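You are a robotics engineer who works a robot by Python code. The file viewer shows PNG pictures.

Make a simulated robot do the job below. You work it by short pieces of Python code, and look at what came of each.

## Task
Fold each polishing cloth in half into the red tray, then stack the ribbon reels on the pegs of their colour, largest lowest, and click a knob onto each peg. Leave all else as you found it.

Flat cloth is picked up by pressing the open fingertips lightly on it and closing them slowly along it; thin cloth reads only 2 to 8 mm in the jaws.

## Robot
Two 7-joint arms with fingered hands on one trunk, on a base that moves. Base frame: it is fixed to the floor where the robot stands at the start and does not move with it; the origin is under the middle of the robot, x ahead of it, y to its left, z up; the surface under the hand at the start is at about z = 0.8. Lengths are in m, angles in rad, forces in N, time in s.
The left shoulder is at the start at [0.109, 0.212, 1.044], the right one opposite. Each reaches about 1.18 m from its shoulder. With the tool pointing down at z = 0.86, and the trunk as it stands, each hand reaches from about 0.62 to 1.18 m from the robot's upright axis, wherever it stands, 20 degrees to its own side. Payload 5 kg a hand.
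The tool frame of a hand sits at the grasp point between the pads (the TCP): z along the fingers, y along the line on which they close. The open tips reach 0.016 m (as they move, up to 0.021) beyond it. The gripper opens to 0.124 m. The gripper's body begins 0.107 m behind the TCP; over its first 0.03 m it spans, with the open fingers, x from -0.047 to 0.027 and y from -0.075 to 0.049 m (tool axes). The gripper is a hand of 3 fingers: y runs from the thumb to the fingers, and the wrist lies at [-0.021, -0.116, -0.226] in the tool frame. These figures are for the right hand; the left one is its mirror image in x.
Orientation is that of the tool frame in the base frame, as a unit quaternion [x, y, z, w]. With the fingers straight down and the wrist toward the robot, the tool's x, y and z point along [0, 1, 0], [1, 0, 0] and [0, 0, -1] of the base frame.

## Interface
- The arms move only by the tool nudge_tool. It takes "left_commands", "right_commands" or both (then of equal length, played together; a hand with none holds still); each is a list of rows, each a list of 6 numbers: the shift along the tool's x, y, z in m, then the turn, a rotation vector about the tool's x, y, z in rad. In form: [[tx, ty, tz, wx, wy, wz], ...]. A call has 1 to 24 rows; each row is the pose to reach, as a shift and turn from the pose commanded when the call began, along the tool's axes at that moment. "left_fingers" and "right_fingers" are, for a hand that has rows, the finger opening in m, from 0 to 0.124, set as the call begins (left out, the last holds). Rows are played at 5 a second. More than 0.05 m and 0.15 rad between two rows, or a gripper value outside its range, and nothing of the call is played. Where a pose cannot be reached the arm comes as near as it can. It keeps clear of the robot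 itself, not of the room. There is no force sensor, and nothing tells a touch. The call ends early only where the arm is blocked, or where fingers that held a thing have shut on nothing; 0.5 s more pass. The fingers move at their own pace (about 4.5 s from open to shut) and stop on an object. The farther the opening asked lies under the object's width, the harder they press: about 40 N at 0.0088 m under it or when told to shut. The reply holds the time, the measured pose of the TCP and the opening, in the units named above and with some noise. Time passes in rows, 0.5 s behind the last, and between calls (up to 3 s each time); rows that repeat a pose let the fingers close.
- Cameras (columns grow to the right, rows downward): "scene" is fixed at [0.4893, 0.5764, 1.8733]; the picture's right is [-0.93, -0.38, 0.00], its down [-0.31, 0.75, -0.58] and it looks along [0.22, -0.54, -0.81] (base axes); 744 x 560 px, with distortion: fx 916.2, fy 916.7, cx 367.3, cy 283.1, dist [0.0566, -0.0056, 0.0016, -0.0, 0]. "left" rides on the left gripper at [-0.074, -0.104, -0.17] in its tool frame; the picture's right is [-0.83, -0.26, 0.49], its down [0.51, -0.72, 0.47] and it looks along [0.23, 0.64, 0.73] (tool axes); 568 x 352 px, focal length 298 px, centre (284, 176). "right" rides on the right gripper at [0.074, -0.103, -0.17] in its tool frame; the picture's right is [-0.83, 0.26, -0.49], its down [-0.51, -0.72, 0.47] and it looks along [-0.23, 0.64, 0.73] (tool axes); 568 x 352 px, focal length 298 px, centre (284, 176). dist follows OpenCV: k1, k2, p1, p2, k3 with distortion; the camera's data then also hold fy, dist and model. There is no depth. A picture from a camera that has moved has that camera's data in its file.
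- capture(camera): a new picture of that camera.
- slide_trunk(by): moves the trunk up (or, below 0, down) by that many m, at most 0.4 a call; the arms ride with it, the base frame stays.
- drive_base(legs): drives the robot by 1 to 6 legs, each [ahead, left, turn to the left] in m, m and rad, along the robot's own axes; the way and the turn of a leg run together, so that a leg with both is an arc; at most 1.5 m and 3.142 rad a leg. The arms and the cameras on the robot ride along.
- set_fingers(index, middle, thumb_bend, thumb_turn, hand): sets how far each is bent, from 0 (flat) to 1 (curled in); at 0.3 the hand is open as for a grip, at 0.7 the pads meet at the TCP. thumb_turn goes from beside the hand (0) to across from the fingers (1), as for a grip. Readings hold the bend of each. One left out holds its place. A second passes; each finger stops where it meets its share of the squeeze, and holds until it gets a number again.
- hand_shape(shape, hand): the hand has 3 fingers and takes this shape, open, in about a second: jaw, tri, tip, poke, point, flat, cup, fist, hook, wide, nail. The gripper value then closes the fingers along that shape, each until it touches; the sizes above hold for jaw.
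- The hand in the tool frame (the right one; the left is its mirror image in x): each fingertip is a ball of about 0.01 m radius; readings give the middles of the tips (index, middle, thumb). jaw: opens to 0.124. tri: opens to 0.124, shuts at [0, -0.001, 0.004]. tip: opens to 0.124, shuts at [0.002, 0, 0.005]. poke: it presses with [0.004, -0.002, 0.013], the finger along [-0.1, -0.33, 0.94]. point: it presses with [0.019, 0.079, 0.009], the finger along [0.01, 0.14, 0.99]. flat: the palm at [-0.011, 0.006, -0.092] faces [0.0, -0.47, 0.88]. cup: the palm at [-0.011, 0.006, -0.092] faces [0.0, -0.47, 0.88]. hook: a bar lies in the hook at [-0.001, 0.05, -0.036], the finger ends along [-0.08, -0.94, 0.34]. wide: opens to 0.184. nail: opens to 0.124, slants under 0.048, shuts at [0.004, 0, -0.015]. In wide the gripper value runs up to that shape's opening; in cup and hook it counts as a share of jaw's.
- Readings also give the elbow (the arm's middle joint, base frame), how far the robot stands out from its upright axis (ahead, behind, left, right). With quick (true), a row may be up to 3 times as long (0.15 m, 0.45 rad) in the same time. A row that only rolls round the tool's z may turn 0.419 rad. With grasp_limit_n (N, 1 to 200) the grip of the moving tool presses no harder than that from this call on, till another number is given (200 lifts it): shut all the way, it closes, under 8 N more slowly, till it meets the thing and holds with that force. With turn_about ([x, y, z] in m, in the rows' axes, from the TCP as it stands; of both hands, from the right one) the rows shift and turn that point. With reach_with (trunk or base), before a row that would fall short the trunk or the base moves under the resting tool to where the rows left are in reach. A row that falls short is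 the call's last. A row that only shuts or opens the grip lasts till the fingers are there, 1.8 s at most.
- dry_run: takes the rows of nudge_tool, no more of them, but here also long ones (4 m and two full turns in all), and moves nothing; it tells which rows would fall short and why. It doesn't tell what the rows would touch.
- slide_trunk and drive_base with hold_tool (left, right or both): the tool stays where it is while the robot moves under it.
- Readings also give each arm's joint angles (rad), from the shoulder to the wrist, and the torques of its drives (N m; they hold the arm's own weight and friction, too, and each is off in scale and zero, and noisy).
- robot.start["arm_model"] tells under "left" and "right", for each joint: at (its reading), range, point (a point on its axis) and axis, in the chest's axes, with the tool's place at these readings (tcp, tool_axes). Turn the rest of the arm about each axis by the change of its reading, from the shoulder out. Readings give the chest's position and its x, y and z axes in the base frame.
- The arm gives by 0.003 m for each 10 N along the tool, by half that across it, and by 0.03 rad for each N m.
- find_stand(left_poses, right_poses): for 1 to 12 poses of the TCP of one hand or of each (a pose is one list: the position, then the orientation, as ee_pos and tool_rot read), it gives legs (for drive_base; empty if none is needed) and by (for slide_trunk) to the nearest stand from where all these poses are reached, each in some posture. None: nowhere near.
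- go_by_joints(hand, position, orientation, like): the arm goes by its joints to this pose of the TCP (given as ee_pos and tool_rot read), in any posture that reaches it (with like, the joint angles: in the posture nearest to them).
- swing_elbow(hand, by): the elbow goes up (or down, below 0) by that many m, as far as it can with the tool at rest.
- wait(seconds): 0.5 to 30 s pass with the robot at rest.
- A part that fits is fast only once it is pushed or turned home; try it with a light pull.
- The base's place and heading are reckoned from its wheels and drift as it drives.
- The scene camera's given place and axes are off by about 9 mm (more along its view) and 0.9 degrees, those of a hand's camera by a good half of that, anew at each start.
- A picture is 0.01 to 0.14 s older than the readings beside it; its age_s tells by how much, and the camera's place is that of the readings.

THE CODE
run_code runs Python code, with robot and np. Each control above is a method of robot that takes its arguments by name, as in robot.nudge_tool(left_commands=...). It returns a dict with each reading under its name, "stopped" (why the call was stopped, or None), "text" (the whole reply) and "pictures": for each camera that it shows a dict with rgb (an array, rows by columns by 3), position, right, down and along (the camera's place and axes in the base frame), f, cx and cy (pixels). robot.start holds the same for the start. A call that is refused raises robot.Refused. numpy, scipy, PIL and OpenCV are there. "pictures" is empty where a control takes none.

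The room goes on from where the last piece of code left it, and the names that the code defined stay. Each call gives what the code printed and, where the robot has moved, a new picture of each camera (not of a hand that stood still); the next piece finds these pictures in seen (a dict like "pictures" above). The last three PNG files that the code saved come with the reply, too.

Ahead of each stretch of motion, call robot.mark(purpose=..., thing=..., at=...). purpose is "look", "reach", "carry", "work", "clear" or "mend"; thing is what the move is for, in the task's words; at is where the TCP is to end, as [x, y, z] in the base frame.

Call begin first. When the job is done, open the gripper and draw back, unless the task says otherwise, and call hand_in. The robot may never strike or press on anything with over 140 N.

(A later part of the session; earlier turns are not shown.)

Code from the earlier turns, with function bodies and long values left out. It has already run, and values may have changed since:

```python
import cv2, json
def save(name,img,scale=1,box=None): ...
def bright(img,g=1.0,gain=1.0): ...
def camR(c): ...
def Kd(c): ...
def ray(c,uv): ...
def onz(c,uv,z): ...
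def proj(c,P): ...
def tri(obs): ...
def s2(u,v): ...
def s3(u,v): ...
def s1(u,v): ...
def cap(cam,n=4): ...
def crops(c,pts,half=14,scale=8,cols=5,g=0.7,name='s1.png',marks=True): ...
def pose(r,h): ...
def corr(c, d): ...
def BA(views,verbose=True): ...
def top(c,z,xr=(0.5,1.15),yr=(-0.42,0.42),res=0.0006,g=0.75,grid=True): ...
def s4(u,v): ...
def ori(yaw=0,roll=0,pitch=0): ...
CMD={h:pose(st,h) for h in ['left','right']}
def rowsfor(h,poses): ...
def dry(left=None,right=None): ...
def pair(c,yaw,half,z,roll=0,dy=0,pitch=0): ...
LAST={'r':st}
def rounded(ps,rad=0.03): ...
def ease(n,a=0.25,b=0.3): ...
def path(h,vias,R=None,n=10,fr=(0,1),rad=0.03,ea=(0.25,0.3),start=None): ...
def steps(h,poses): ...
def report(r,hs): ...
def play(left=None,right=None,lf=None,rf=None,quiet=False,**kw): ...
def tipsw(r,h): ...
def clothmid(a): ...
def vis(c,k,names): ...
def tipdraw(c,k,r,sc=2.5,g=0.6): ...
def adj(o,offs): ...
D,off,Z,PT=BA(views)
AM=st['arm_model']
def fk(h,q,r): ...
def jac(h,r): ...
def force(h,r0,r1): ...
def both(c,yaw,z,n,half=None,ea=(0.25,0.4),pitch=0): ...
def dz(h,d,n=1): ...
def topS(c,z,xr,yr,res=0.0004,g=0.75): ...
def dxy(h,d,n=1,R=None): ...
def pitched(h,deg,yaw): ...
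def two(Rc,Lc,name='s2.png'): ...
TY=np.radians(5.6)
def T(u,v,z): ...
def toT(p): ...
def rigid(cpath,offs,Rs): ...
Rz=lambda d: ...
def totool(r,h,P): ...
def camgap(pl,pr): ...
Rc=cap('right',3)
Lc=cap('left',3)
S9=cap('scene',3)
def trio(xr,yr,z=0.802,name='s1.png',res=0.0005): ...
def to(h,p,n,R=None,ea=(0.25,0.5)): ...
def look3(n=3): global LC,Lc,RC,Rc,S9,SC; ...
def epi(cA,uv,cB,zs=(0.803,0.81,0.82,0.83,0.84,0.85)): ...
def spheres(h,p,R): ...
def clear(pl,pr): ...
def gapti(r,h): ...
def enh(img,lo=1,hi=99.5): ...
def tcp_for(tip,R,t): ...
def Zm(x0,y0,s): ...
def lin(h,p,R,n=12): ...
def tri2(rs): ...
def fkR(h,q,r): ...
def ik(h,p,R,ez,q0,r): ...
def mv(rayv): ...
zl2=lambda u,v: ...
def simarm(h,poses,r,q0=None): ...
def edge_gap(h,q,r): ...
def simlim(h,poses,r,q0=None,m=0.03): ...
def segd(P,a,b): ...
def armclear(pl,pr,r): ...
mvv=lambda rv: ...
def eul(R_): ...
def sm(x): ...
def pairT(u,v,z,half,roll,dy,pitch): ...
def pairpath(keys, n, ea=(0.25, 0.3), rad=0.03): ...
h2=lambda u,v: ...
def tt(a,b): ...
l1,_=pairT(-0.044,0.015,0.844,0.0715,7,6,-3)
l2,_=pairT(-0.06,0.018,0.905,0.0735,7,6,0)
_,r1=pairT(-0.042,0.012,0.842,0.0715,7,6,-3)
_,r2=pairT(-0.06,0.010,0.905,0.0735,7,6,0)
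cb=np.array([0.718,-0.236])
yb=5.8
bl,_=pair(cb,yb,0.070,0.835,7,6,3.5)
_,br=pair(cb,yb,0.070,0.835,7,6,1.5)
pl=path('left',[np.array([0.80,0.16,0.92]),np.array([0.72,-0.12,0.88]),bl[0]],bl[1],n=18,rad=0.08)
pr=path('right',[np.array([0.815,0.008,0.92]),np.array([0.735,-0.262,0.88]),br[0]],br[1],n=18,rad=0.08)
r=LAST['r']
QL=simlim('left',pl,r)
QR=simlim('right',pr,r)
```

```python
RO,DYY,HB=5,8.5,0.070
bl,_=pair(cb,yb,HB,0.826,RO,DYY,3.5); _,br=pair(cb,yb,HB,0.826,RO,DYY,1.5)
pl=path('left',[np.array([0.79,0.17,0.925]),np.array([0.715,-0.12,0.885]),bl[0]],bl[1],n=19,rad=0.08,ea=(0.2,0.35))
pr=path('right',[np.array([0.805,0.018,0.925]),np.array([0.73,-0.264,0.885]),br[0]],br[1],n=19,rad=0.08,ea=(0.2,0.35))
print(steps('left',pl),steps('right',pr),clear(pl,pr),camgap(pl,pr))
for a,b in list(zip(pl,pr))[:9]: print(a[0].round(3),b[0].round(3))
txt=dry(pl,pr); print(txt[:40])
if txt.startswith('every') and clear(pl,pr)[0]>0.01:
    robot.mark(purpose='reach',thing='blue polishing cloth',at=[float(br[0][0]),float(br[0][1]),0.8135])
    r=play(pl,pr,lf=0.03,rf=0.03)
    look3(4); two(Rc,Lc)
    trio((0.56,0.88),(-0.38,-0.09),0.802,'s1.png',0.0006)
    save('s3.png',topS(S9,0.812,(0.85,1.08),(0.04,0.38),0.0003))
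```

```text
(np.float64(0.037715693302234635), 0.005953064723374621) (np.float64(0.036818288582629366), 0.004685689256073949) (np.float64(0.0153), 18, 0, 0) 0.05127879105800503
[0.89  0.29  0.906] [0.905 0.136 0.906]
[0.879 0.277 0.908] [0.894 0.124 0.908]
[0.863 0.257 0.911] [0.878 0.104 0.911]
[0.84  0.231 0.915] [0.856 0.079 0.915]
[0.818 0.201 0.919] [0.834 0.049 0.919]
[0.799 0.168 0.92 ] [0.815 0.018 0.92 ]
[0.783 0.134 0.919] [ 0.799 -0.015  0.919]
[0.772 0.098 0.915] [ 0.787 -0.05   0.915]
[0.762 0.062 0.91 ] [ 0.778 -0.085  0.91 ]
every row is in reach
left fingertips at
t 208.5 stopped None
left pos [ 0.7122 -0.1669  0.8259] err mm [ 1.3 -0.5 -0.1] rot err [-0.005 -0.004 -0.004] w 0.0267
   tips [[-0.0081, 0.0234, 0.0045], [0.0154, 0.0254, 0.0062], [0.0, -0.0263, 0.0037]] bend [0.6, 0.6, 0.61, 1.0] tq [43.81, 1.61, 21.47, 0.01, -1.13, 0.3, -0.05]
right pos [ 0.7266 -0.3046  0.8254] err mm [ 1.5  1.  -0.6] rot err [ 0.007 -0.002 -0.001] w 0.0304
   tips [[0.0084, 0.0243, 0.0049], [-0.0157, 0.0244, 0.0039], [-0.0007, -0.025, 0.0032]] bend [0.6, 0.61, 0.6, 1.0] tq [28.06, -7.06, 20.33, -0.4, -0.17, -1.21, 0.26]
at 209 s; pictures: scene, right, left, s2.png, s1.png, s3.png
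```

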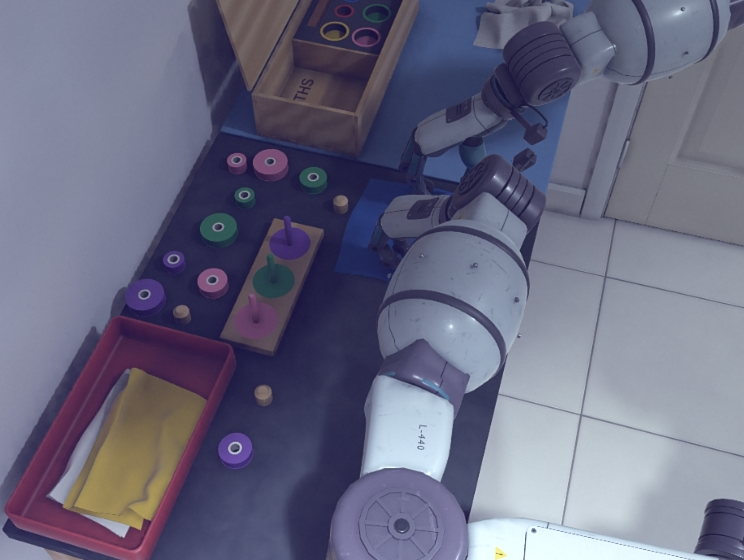

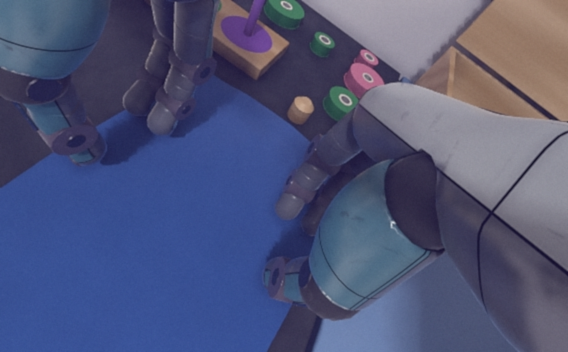

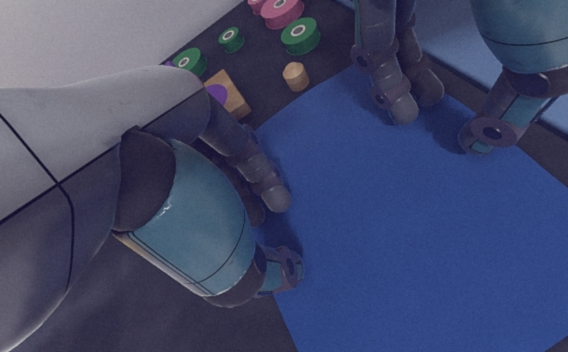

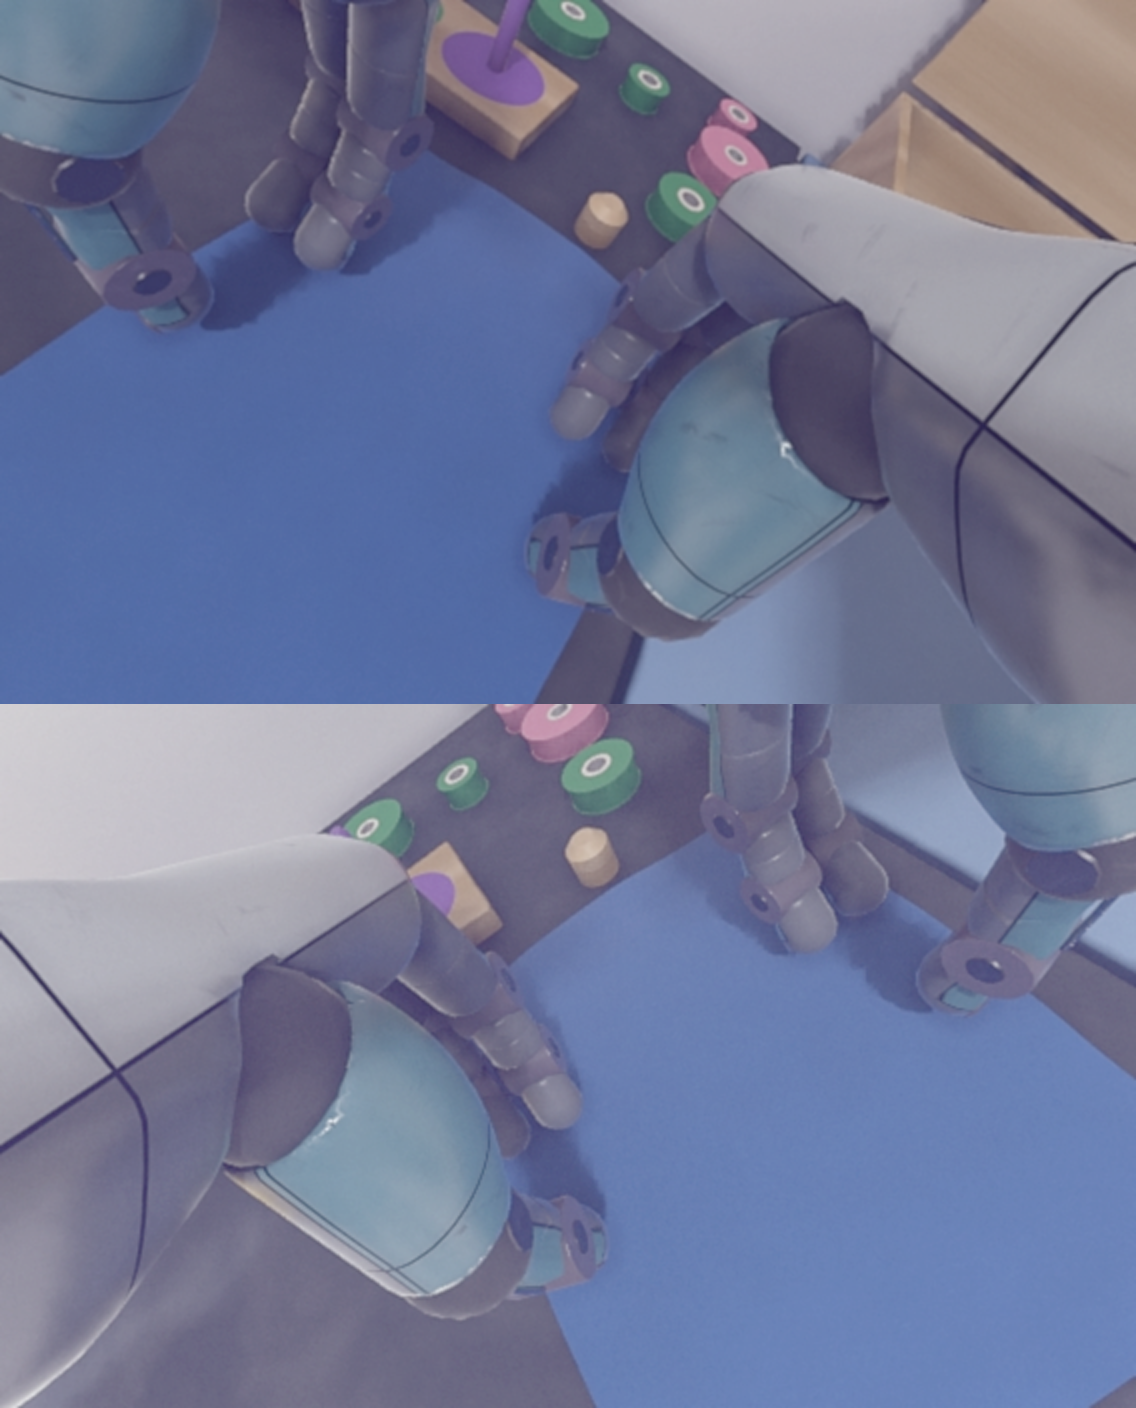

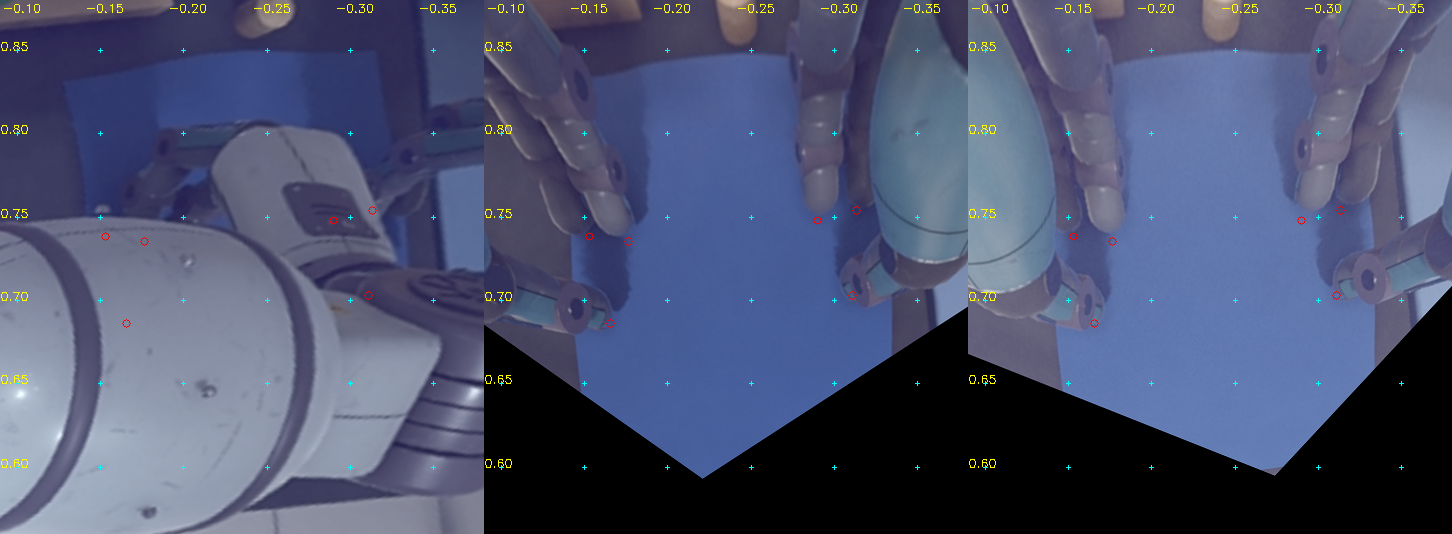

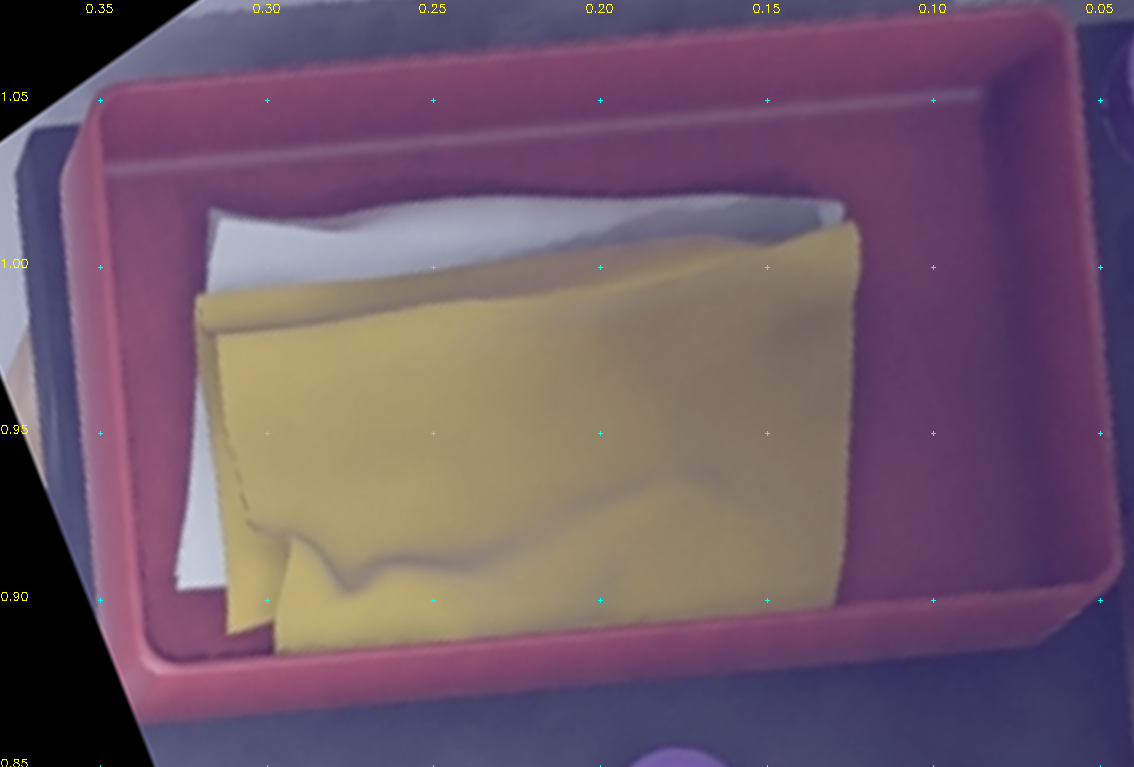

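```python
print({k:np.round(v,3).tolist() for k,v in PT.items()})
for a in 'wyb':
    try:
        fl,fr,nl,nr=[PT[a+'_'+k][:2] for k in ['fl','fr','nl','nr']]
        print(a,[round(np.linalg.norm(p-q),4) for p,q in [(fl,nl),(fr,nr),(fl,fr),(nl,nr)]])
    except Exception as e: print(a,e)
S20=cap('scene',8)
save('s1.png',bright(S20['rgb'],0.75),5,(0,310,245,560))
```

```text
{'Pg0': [0.899, -0.071, 0.818], 'Pg1': [0.899, -0.071, 0.874], 'Pp0': [0.893, -0.001, 0.818], 'Pp1': [0.893, -0.002, 0.874], 'Pv0': [0.906, -0.14, 0.818], 'Pv1': [0.906, -0.14, 0.874], 'b_fl': [0.83, -0.128, 0.803], 'b_fr': [0.849, -0.313, 0.803], 'b_nl': [0.585, -0.152, 0.803], 'b_nr': [0.605, -0.34, 0.803], 'bd_fl': [0.925, 0.041, 0.818], 'bd_fr': [0.947, -0.175, 0.818], 'bd_nl': [0.849, 0.034, 0.818], 'bd_nr': [0.871, -0.182, 0.818], 'gL': [1.017, -0.128, 0.817], 'gM': [0.927, -0.272, 0.817], 'gS': [1.009, -0.199, 0.817], 'k1': [0.868, -0.24, 0.82], 'k2': [0.993, 0.025, 0.82], 'k3': [0.834, 0.096, 0.82], 'pL': [1.003, -0.276, 0.817], 'pM': [0.98, -0.04, 0.817], 'pS': [1.052, -0.259, 0.817], 'vL': [1.056, 0.017, 0.817], 'vM': [0.833, 0.179, 0.817], 'vS': [1.049, -0.052, 0.817], 'w_fl': [0.813, 0.091, 0.803], 'w_fr': [0.824, -0.098, 0.803], 'w_nl': [0.567, 0.077, 0.803], 'w_nr': [0.577, -0.112, 0.803], 'y_fl': [0.788, 0.318, 0.803], 'y_fr': [0.805, 0.13, 0.803], 'y_nr': [0.558, 0.108, 0.803]}
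w [np.float64(0.2467), np.float64(0.2466), np.float64(0.189), np.float64(0.1889)]
y 'y_nl'
b [np.float64(0.246), np.float64(0.2451), np.float64(0.1861), np.float64(0.1884)]
at 209 s; pictures: s1.png
```

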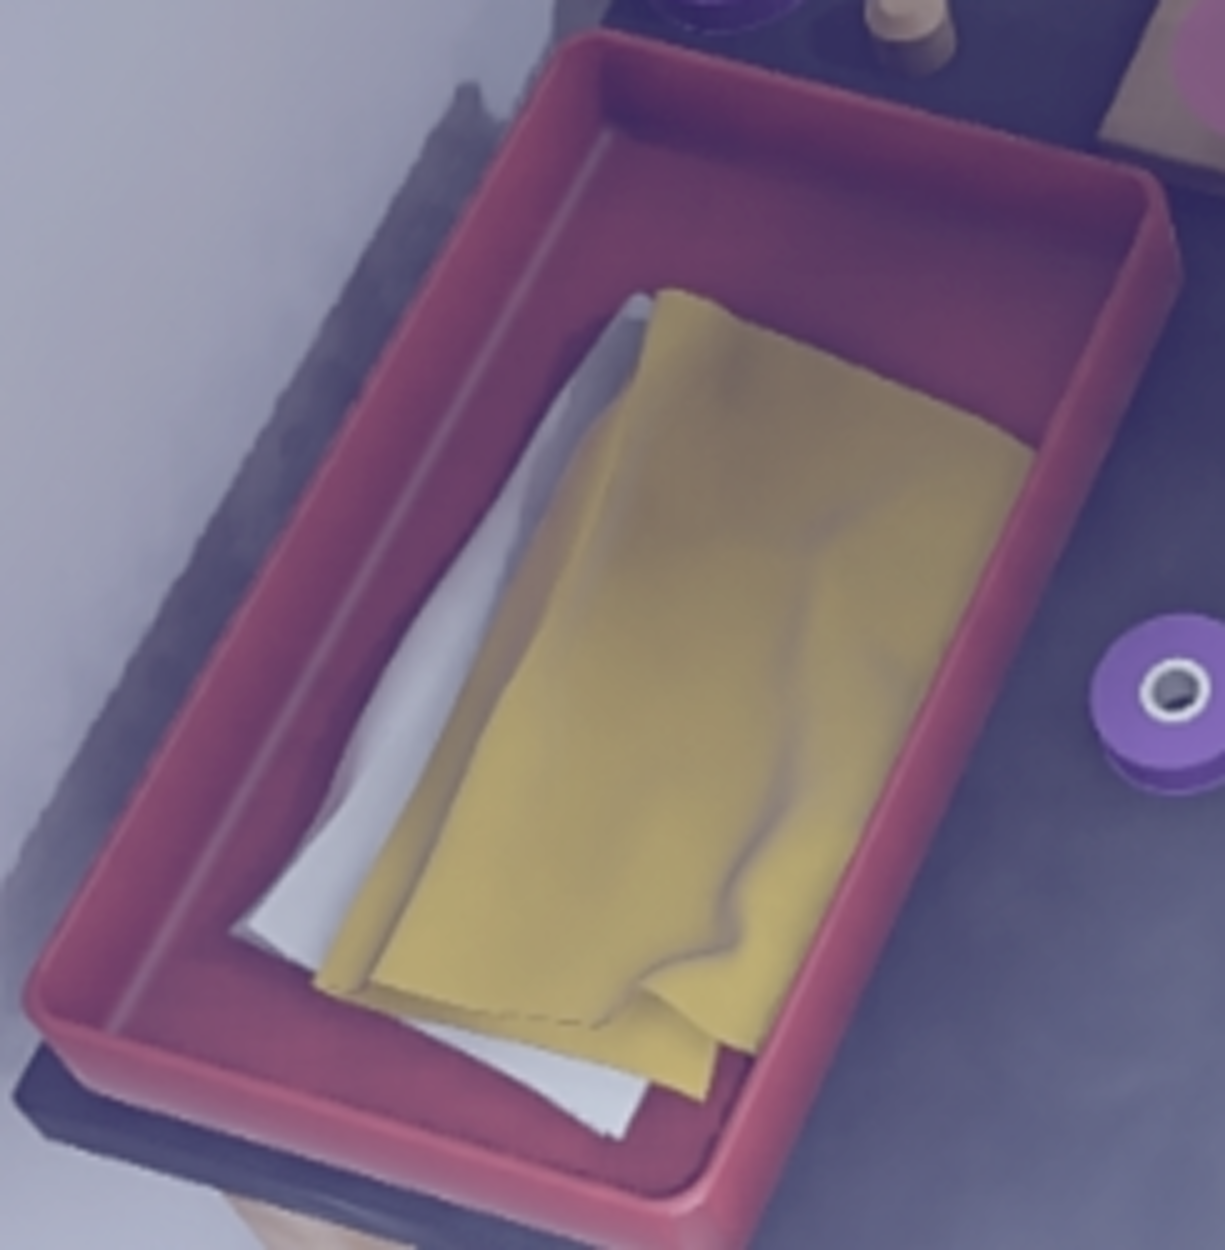

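```python
rHover=LAST['r']; hoverL=CMD['left']; hoverR=CMD['right']
Rv=ori(-5,-3,24); pv=T(-0.05,0.10,0.90)
pl=path('left',[np.array([0.72,-0.12,0.89]),np.array([0.80,0.14,0.915]),pv],Rv,n=16,rad=0.08,ea=(0.2,0.3))
print(steps('left',pl),clear(pl,[CMD['right']]*len(pl)))
cam=pv+Rv@np.array([-0.0765,-0.11,-0.177]); print(toT(cam),cam[2])
txt=dry(pl); print(txt[:40])
Q=simlim('left',pl,LAST['r']); print(Q[-1].round(2),min(edge_gap('left',q,LAST['r']) for q in Q))
if txt.startswith('every') and steps('left',pl)[0]<0.05:
    robot.mark(purpose='look',thing='yellow polishing cloth',at=list(map(float,pv)))
    r=play(pl)
    Lc=cap('left',8); LC=corr(Lc,D['left'])
    save('s2.png',bright(Lc['rgb'],0.6),2.5)
    save('s1.png',top(LC,0.808,(0.85,1.08),(0.04,0.38),0.0003,0.6))
```

```text
(np.float64(0.04390566085213697), 0.02964049000349711) (np.float64(0.0225), 0, 0, 0)
[-0.0901  0.0408] 1.1101593604989248
every row is in reach
left fingertips at
[ 2.36  0.73 -1.53  1.19  1.57 -1.48  0.38] 0.269
t 212.2 stopped None
left pos [0.904  0.3061 0.8999] err mm [ 0.   0.5 -0.1] rot err [-0.005 -0.003  0.004] w 0.0267
   tips [[-0.0081, 0.0234, 0.0045], [0.0154, 0.0254, 0.0062], [0.0, -0.0263, 0.0037]] bend [0.6, 0.6, 0.61, 1.0] tq [49.86, -1.16, 19.21, 0.89, 0.05, 0.62, -0.12]
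at 212 s; pictures: scene, left, s2.png, s1.png
```

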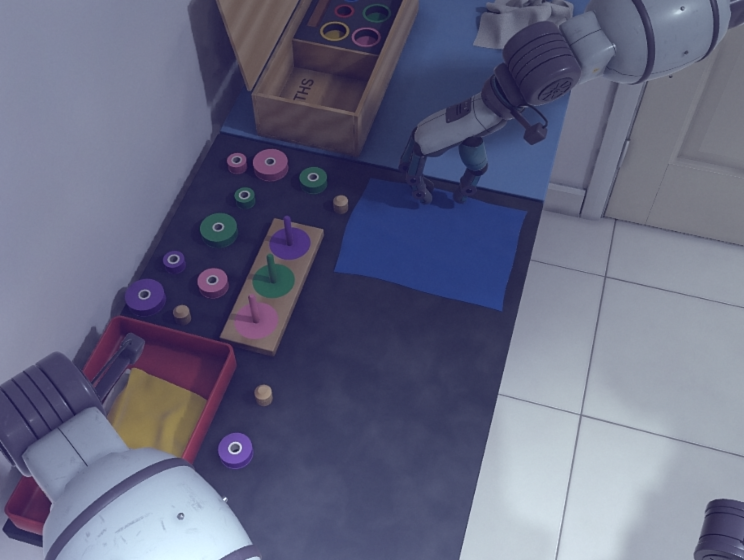

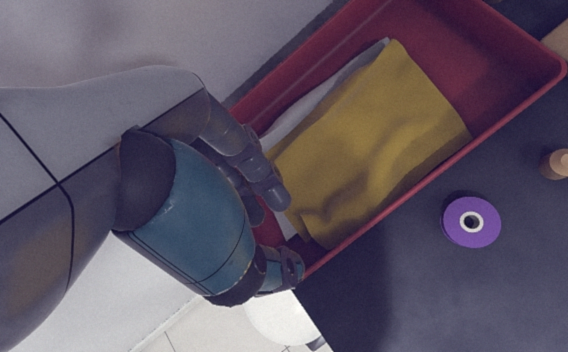

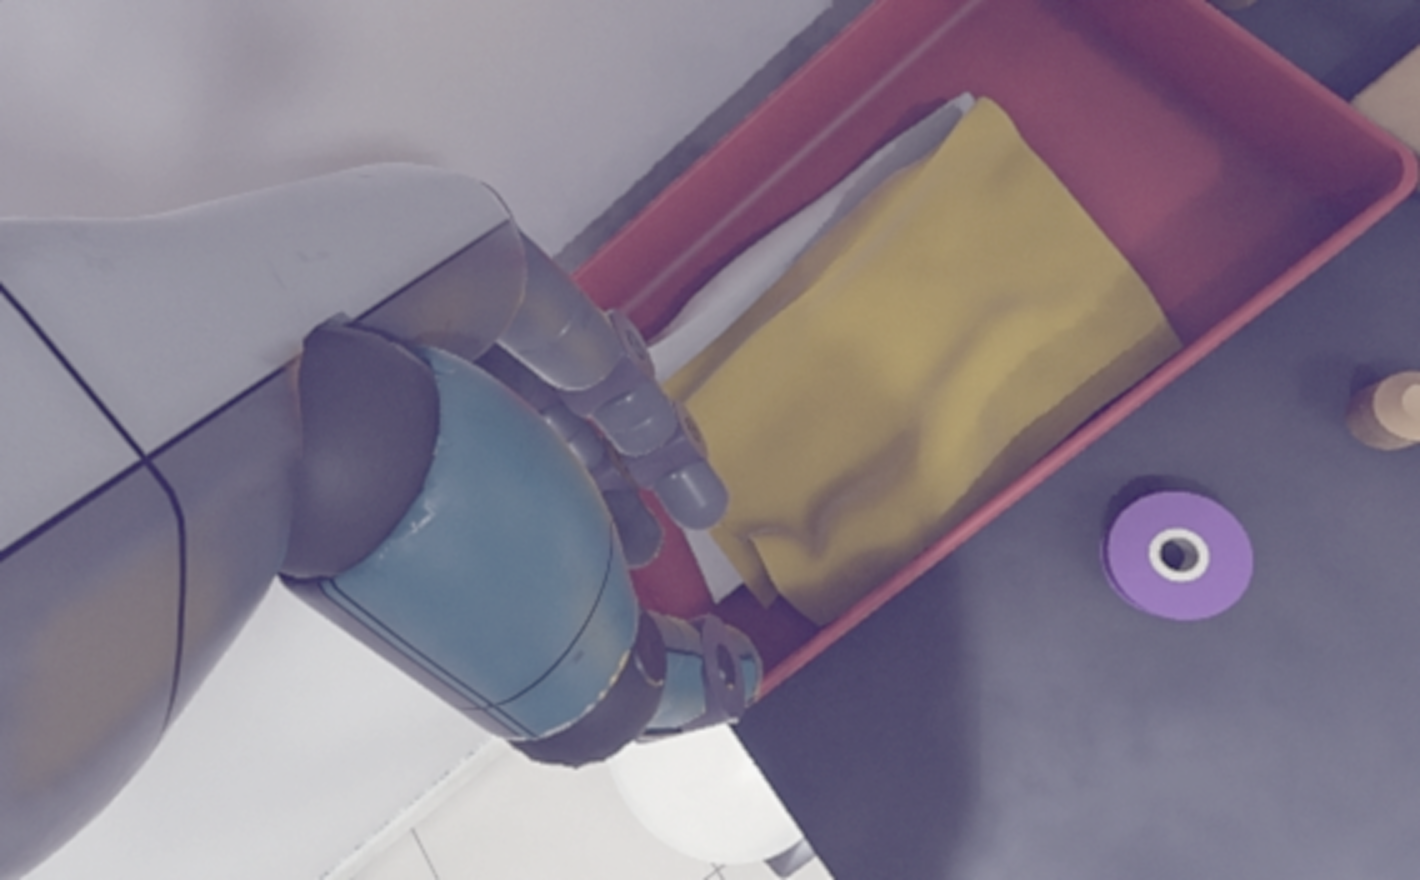

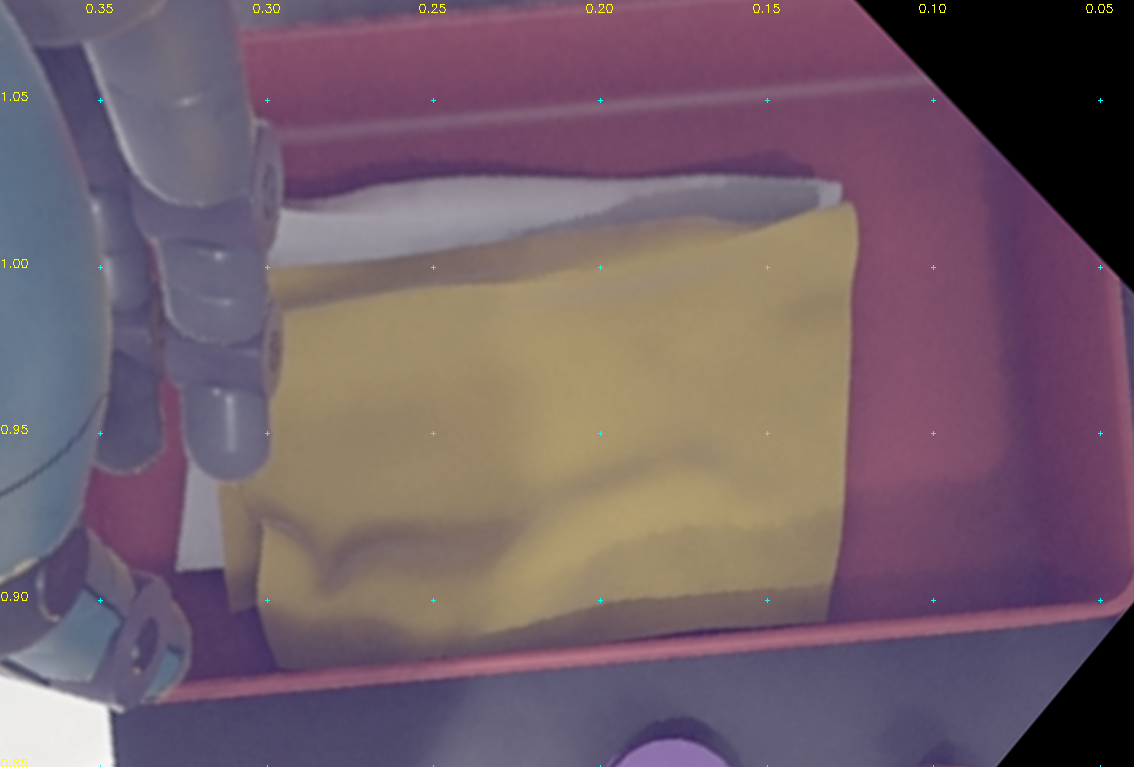

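```python
SC20=corr(S20,D['scene']); zs_=Zm(0,310,5); zl_=Zm(0,0,2.5)
for nm,a,b in [('foldR',(668,290),(982,98)),('whitefoldR',(640,295),(966,93)),('apex',(735,945),(818,555)),('kink',(640,985),(750,537)),('NL',(705,1100),(767,607)),('whiteNL',(620,1137),(716,603)),('ridge end',(632,380),(922,163)),('wr',(820,530),(1005,310))]:
    p,e=tri([(SC20,zs_(*a)),(LC,zl_(*b))]); print(nm,toT(p).round(4),p[2].round(4),np.round(e,4))
# photo-consistency height map from gradients
def sweep(xr,yr,zs,res=0.0006,win=25):
    sc=[]
    for z in zs:
        A_=top(SC20,z,xr,yr,res,0.8,False).astype(np.float32); B_=top(LC,z,xr,yr,res,0.6,False).astype(np.float32)
        a=A_[...,0]+A_[...,1];b=B_[...,0]+B_[...,1]
        a=cv2.GaussianBlur(a,(0,0),1.5)-cv2.GaussianBlur(a,(0,0),6); b=cv2.GaussianBlur(b,(0,0),1.5)-cv2.GaussianBlur(b,(0,0),6)
        f=lambda x:cv2.blur(x,(win,win))
        sc.append(f(a*b)/np.sqrt(f(a*a)*f(b*b)+1e-3))
    return np.array(sc)
zz=np.arange(0.795,0.845,0.001); xr=(0.87,1.04); yr=(0.11,0.31); SCO=sweep(xr,yr,zz,win=35)
for x in np.arange(1.02,0.89,-0.0125):
    print('%.3f'%x,' '.join(('%4d'%round(zz[SCO[:,int((xr[1]-x)/0.0006),int((yr[1]-y)/0.0006)].argmax()]*1000) if SCO[:,int((xr[1]-x)/0.0006),int((yr[1]-y)/0.0006)].max()>0.75 else '   .') for y in np.arange(0.29,0.12,-0.015)))
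```

```text
foldR [-0.1227  0.0792] 1.1747 [0.0007 0.0007]
whitefoldR [-0.0311 -0.009 ] 0.9818 [0.0004 0.0004]
apex [-0.0568  0.0743] 0.8228 [0.0015 0.0015]
kink [-0.0374  0.0898] 0.8227 [0.0034 0.0034]
NL [-0.0583  0.1053] 0.8024 [0.0021 0.0021]
whiteNL [-0.0449  0.1202] 0.8075 [0.0019 0.0019]
ridge end [-0.0042 -0.0217] 0.9081 [0.0018 0.0018]
wr [-0.0275 -0.0375] 0.8114 [0.0008 0.0008]
1.020    .  844  840    .    .    .  844  842  843    .  844  831
1.008    .  844    .    .    .    .    .    .    .    .    .  842
0.995    .    .    .    .    .    .    .    .    .    .    .    .
0.983    .    .    .    .    .    .    .    .    .    .  818    .
0.970    .  815  822    .    .    .    .    .    .    .  816  842
0.958    .    .    .    .    .    .    .    .    .    .  814  842
0.945    .    .    .    .    .    .  795  795  799  798  813  841
0.933    .    .    .    .    .    .  795    .    .    .  812  838
0.920    .    .    .    .    .    .    .    .    .    .  808  837
0.908    .    .    .    .    .  809    .    .    .    .    .    .
0.895    .    .    .    .    .    .    .    .    .    .    .    .
at 212 s; pictures: none, as the robot has not moved
```

```python
r0=LAST['r']; L21=Lc; LC21=LC
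tf=np.array(r0['left_fingertips']); tm=(tf[0]+tf[1])/2
Rs=ori(3,4,18)
pS=tcp_for(T(-0.004,0.012,0.8185),Rs,tm)
print([np.r_[toT(pS+Rs@t),(pS+Rs@t)[2]].round(4) for t in tf])
pl=path('left',[pS+[0,0.01,0.045],pS],Rs,n=8,fr=(0,0.7),rad=0.03,ea=(0.25,0.6))
print(steps('left',pl),dry(pl)[:30])
robot.mark(purpose='reach',thing='yellow polishing cloth',at=list(map(float,pS)))
r=play(pl); rS=r
Lc=cap('left',6); LC=corr(Lc,D['left']); S21=cap('scene',4)
save('s2.png',bright(Lc['rgb'],0.6),2.5)
save('s1.png',top(LC,0.815,(0.85,1.08),(0.04,0.38),0.0003,0.6))
```

```text
[array([-0.0052,  0.0002,  0.8188]), array([-0.0028,  0.0238,  0.8182]), array([-0.0519,  0.0093,  0.8354])]
(np.float64(0.027167191234068275), 0.06383354539950085) every row is in reach
left fin
t 214.2 stopped None
left pos [0.938  0.2169 0.8305] err mm [ 0.9 -0.  -0.3] rot err [-0.001 -0.003 -0.   ] w 0.0267
   tips [[-0.0081, 0.0234, 0.0045], [0.0154, 0.0254, 0.0062], [0.0, -0.0263, 0.0037]] bend [0.6, 0.6, 0.61, 1.0] tq [51.28, 0.57, 20.18, -0.24, -0.52, 0.64, 0.05]
at 214 s; pictures: scene, left, s2.png, s1.png
```

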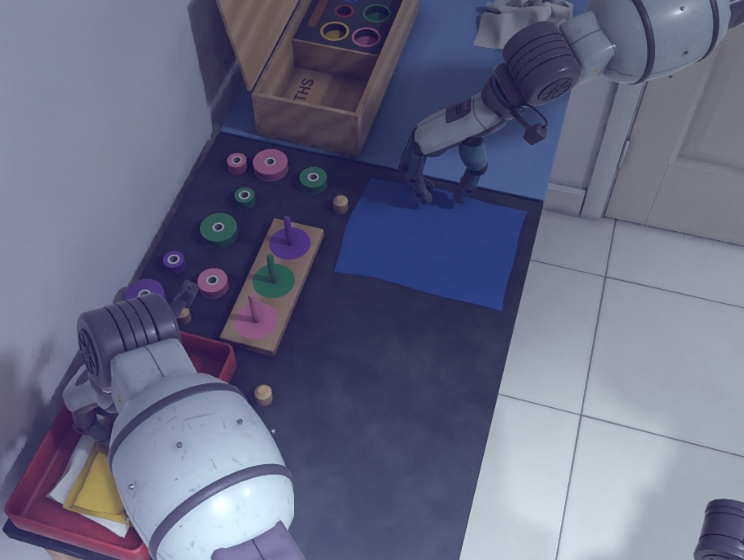

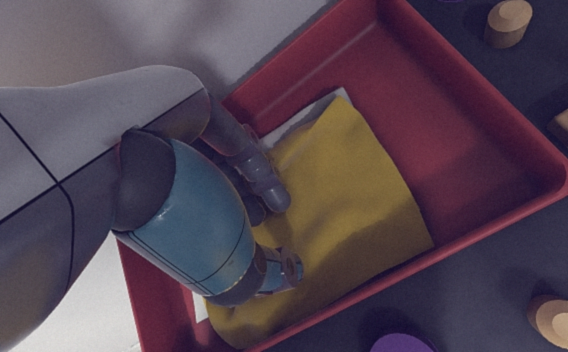

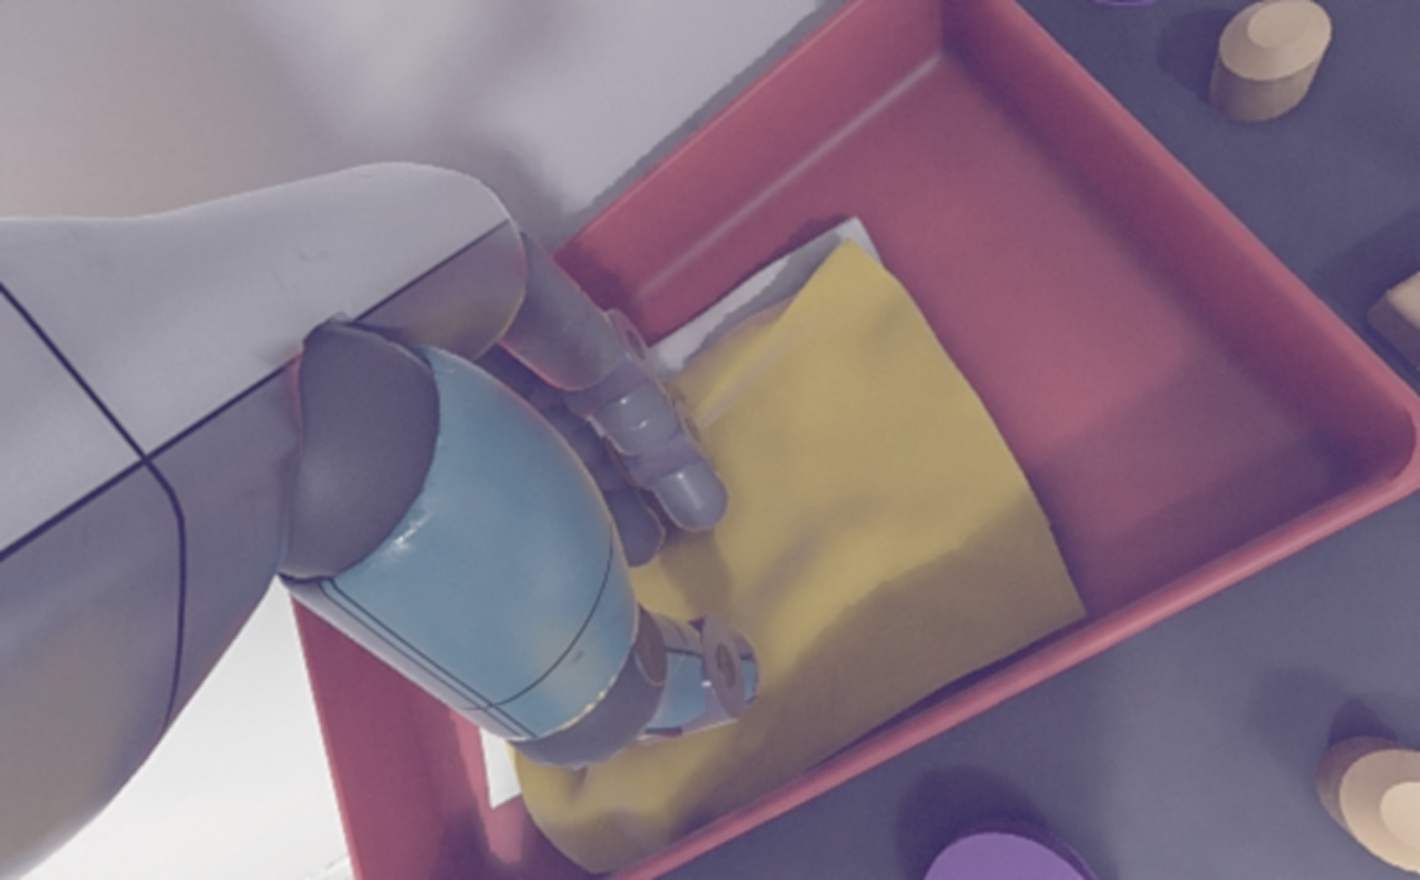

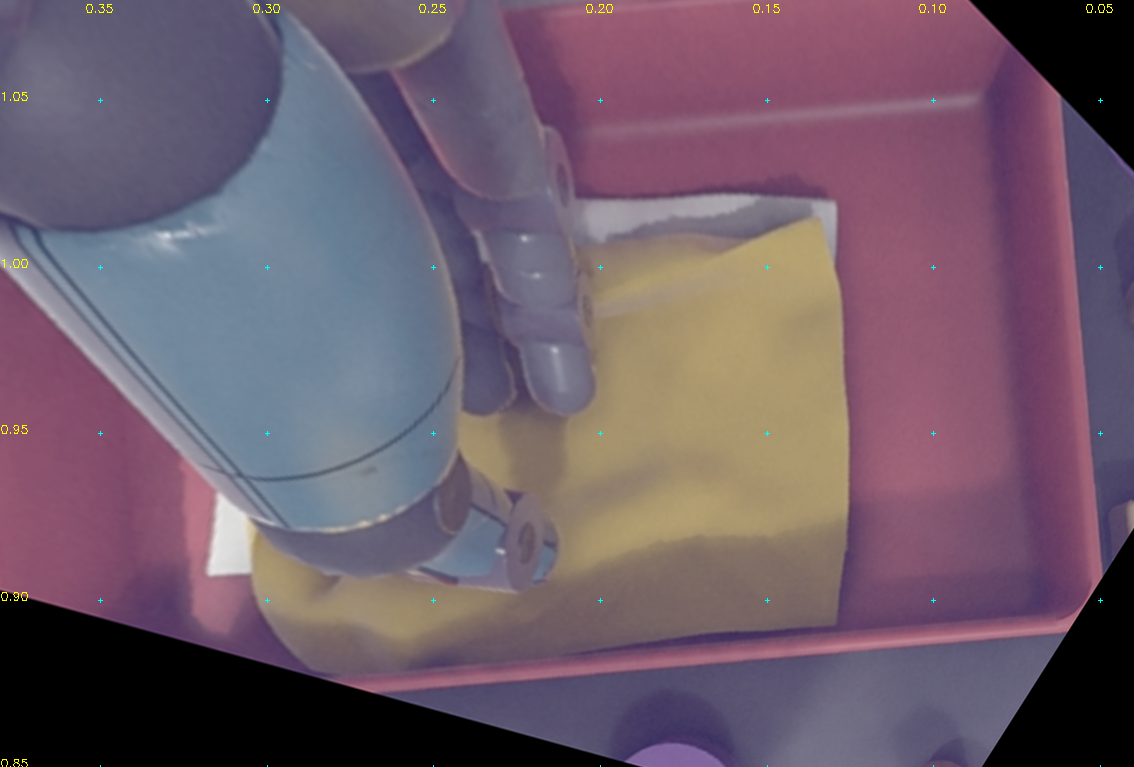

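```python
LCa=LC; Sa=S21
fu=np.array([np.cos(TY),np.sin(TY),0]); p,R_=CMD['left']
pl=[(p+fu*a+[0,0,b],R_) for a,b in [(0,-0.002),(0.003,-0.0025),(0.007,-0.0025),(0.011,-0.0025),(0.013,-0.0025)]]
robot.mark(purpose='work',thing='yellow polishing cloth',at=list(map(float,pl[-1][0])))
r=play(pl); print(force('left',rS,r).round(2))
Lc=cap('left',6); LC=corr(Lc,D['left']); S22=cap('scene',4)
save('s1.png',np.hstack([top(LCa,0.812,(0.86,1.06),(0.09,0.34),0.0003,0.6),top(LC,0.812,(0.86,1.06),(0.09,0.34),0.0003,0.6)]))
save('s2.png',np.hstack([cv2.resize(bright(s_['rgb'][400:560,0:160],0.75),None,fx=5,fy=5,interpolation=cv2.INTER_CUBIC) for s_ in (S20,S22)]))
```

```text
t 215.4 stopped None
left pos [0.9507 0.2187 0.8285] err mm [0.7 0.5 0.2] rot err [-0.001 -0.003 -0.   ] w 0.0267
   tips [[-0.0081, 0.0234, 0.0045], [0.0154, 0.0254, 0.0062], [0.0, -0.0263, 0.0037]] bend [0.6, 0.6, 0.61, 1.0] tq [52.25, 0.02, 19.37, 0.09, -0.48, 0.57, -0.1]
[ 0.55  0.16 -0.61]
at 215 s; pictures: scene, left, s1.png, s2.png
```

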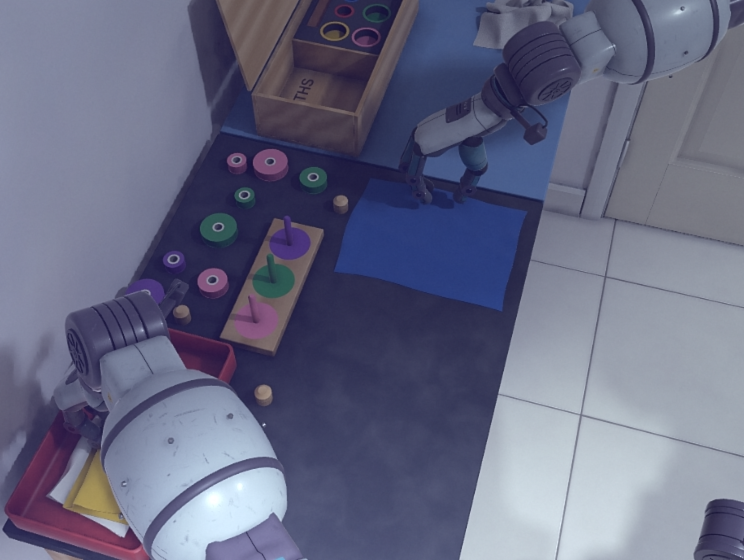

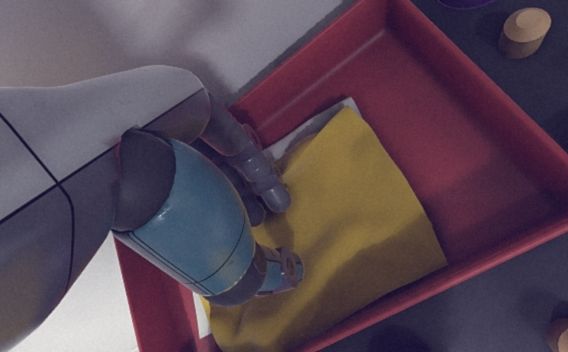

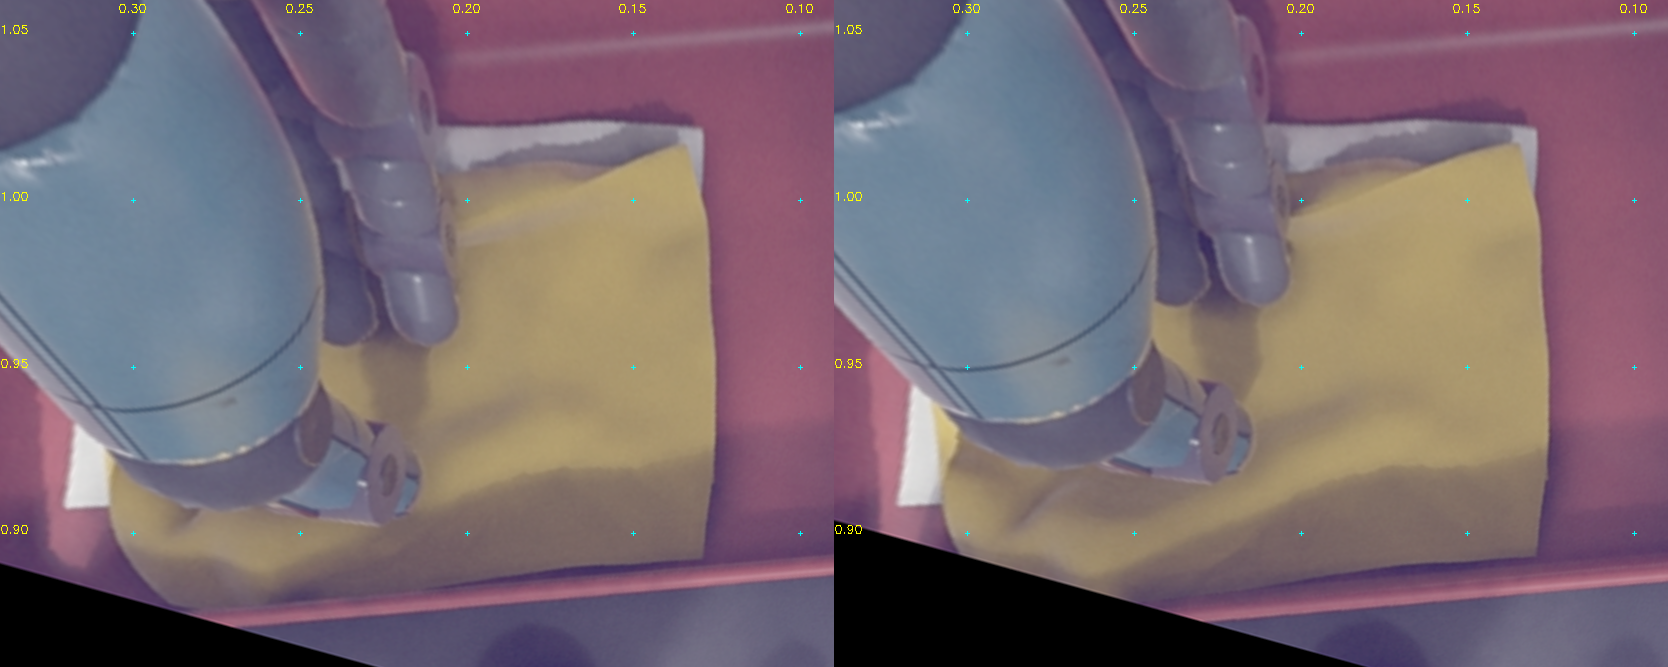

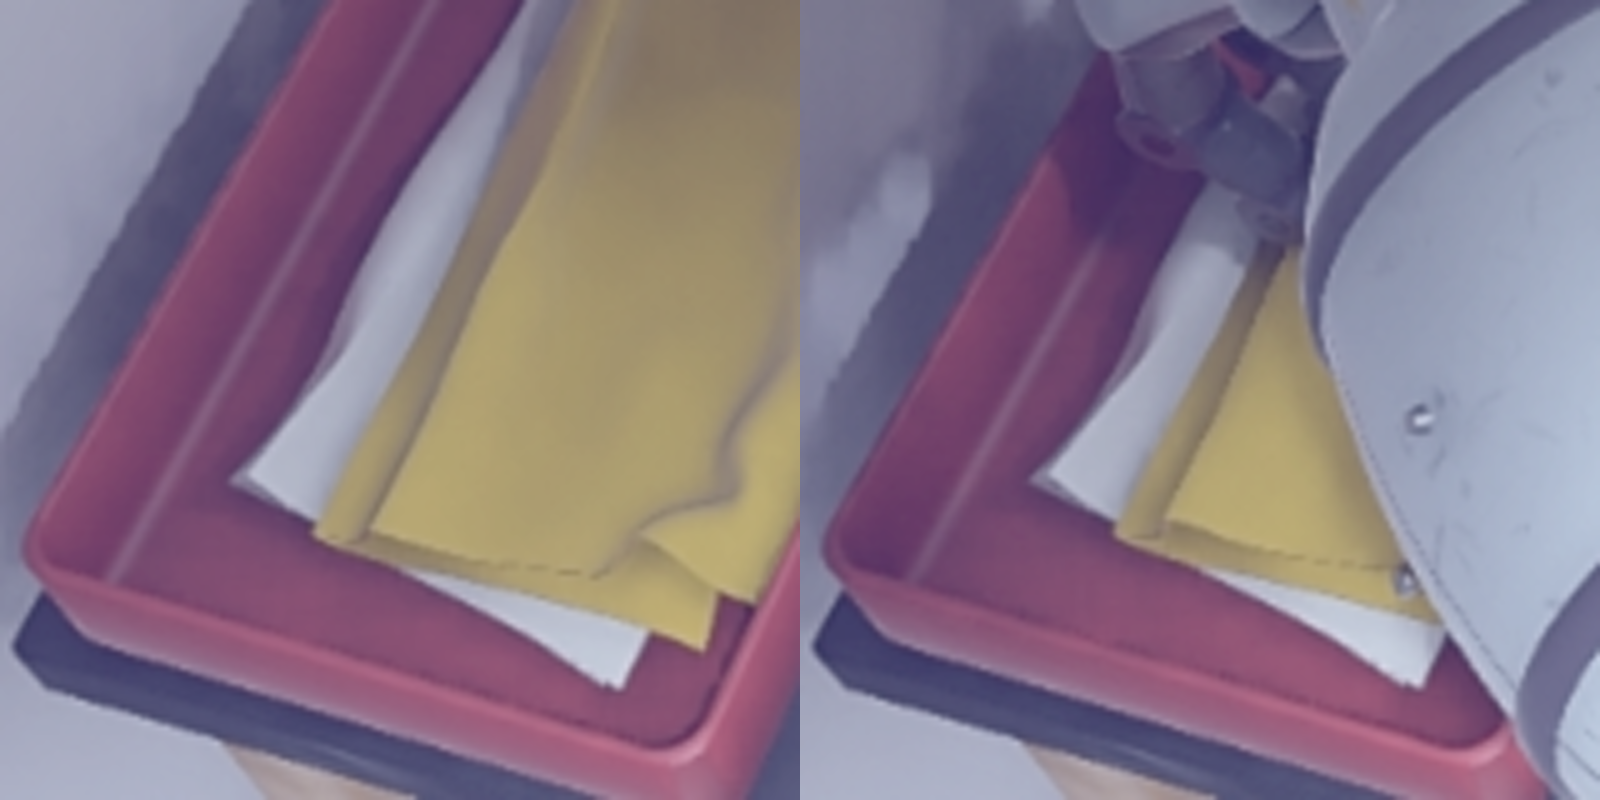

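```python
LCb=LC; rS2=LAST['r']
p,R_=CMD['left']
pl=[(p+fu*a+[0,0,b],R_) for a,b in [(0,-0.002),(0.003,-0.0022),(0.007,-0.0022),(0.010,-0.0022),(0.012,-0.0022)]]
robot.mark(purpose='work',thing='yellow polishing cloth',at=list(map(float,pl[-1][0])))
r=play(pl); print(force('left',rS2,r).round(2))
Lc=cap('left',6); LC=corr(Lc,D['left']); S23=cap('scene',4)
save('s1.png',np.hstack([top(LCb,0.812,(0.86,1.06),(0.09,0.34),0.0003,0.6),top(LC,0.812,(0.86,1.06),(0.09,0.34),0.0003,0.6)]))
save('s2.png',np.hstack([cv2.resize(bright(s_['rgb'][400:560,0:160],0.75),None,fx=5,fy=5,interpolation=cv2.INTER_CUBIC) for s_ in (S22,S23)]))
```

```text
t 216.7 stopped None
left pos [0.9624 0.2195 0.8264] err mm [0.5 0.2 0.3] rot err [-0.001 -0.003 -0.   ] w 0.0267
   tips [[-0.0081, 0.0234, 0.0045], [0.0154, 0.0254, 0.0062], [0.0, -0.0263, 0.0037]] bend [0.6, 0.6, 0.61, 1.0] tq [52.84, -0.56, 19.21, -0.07, -0.41, 0.52, -0.07]
[ 0.27  0.26 -0.5 ]
at 217 s; pictures: scene, left, s1.png, s2.png
```

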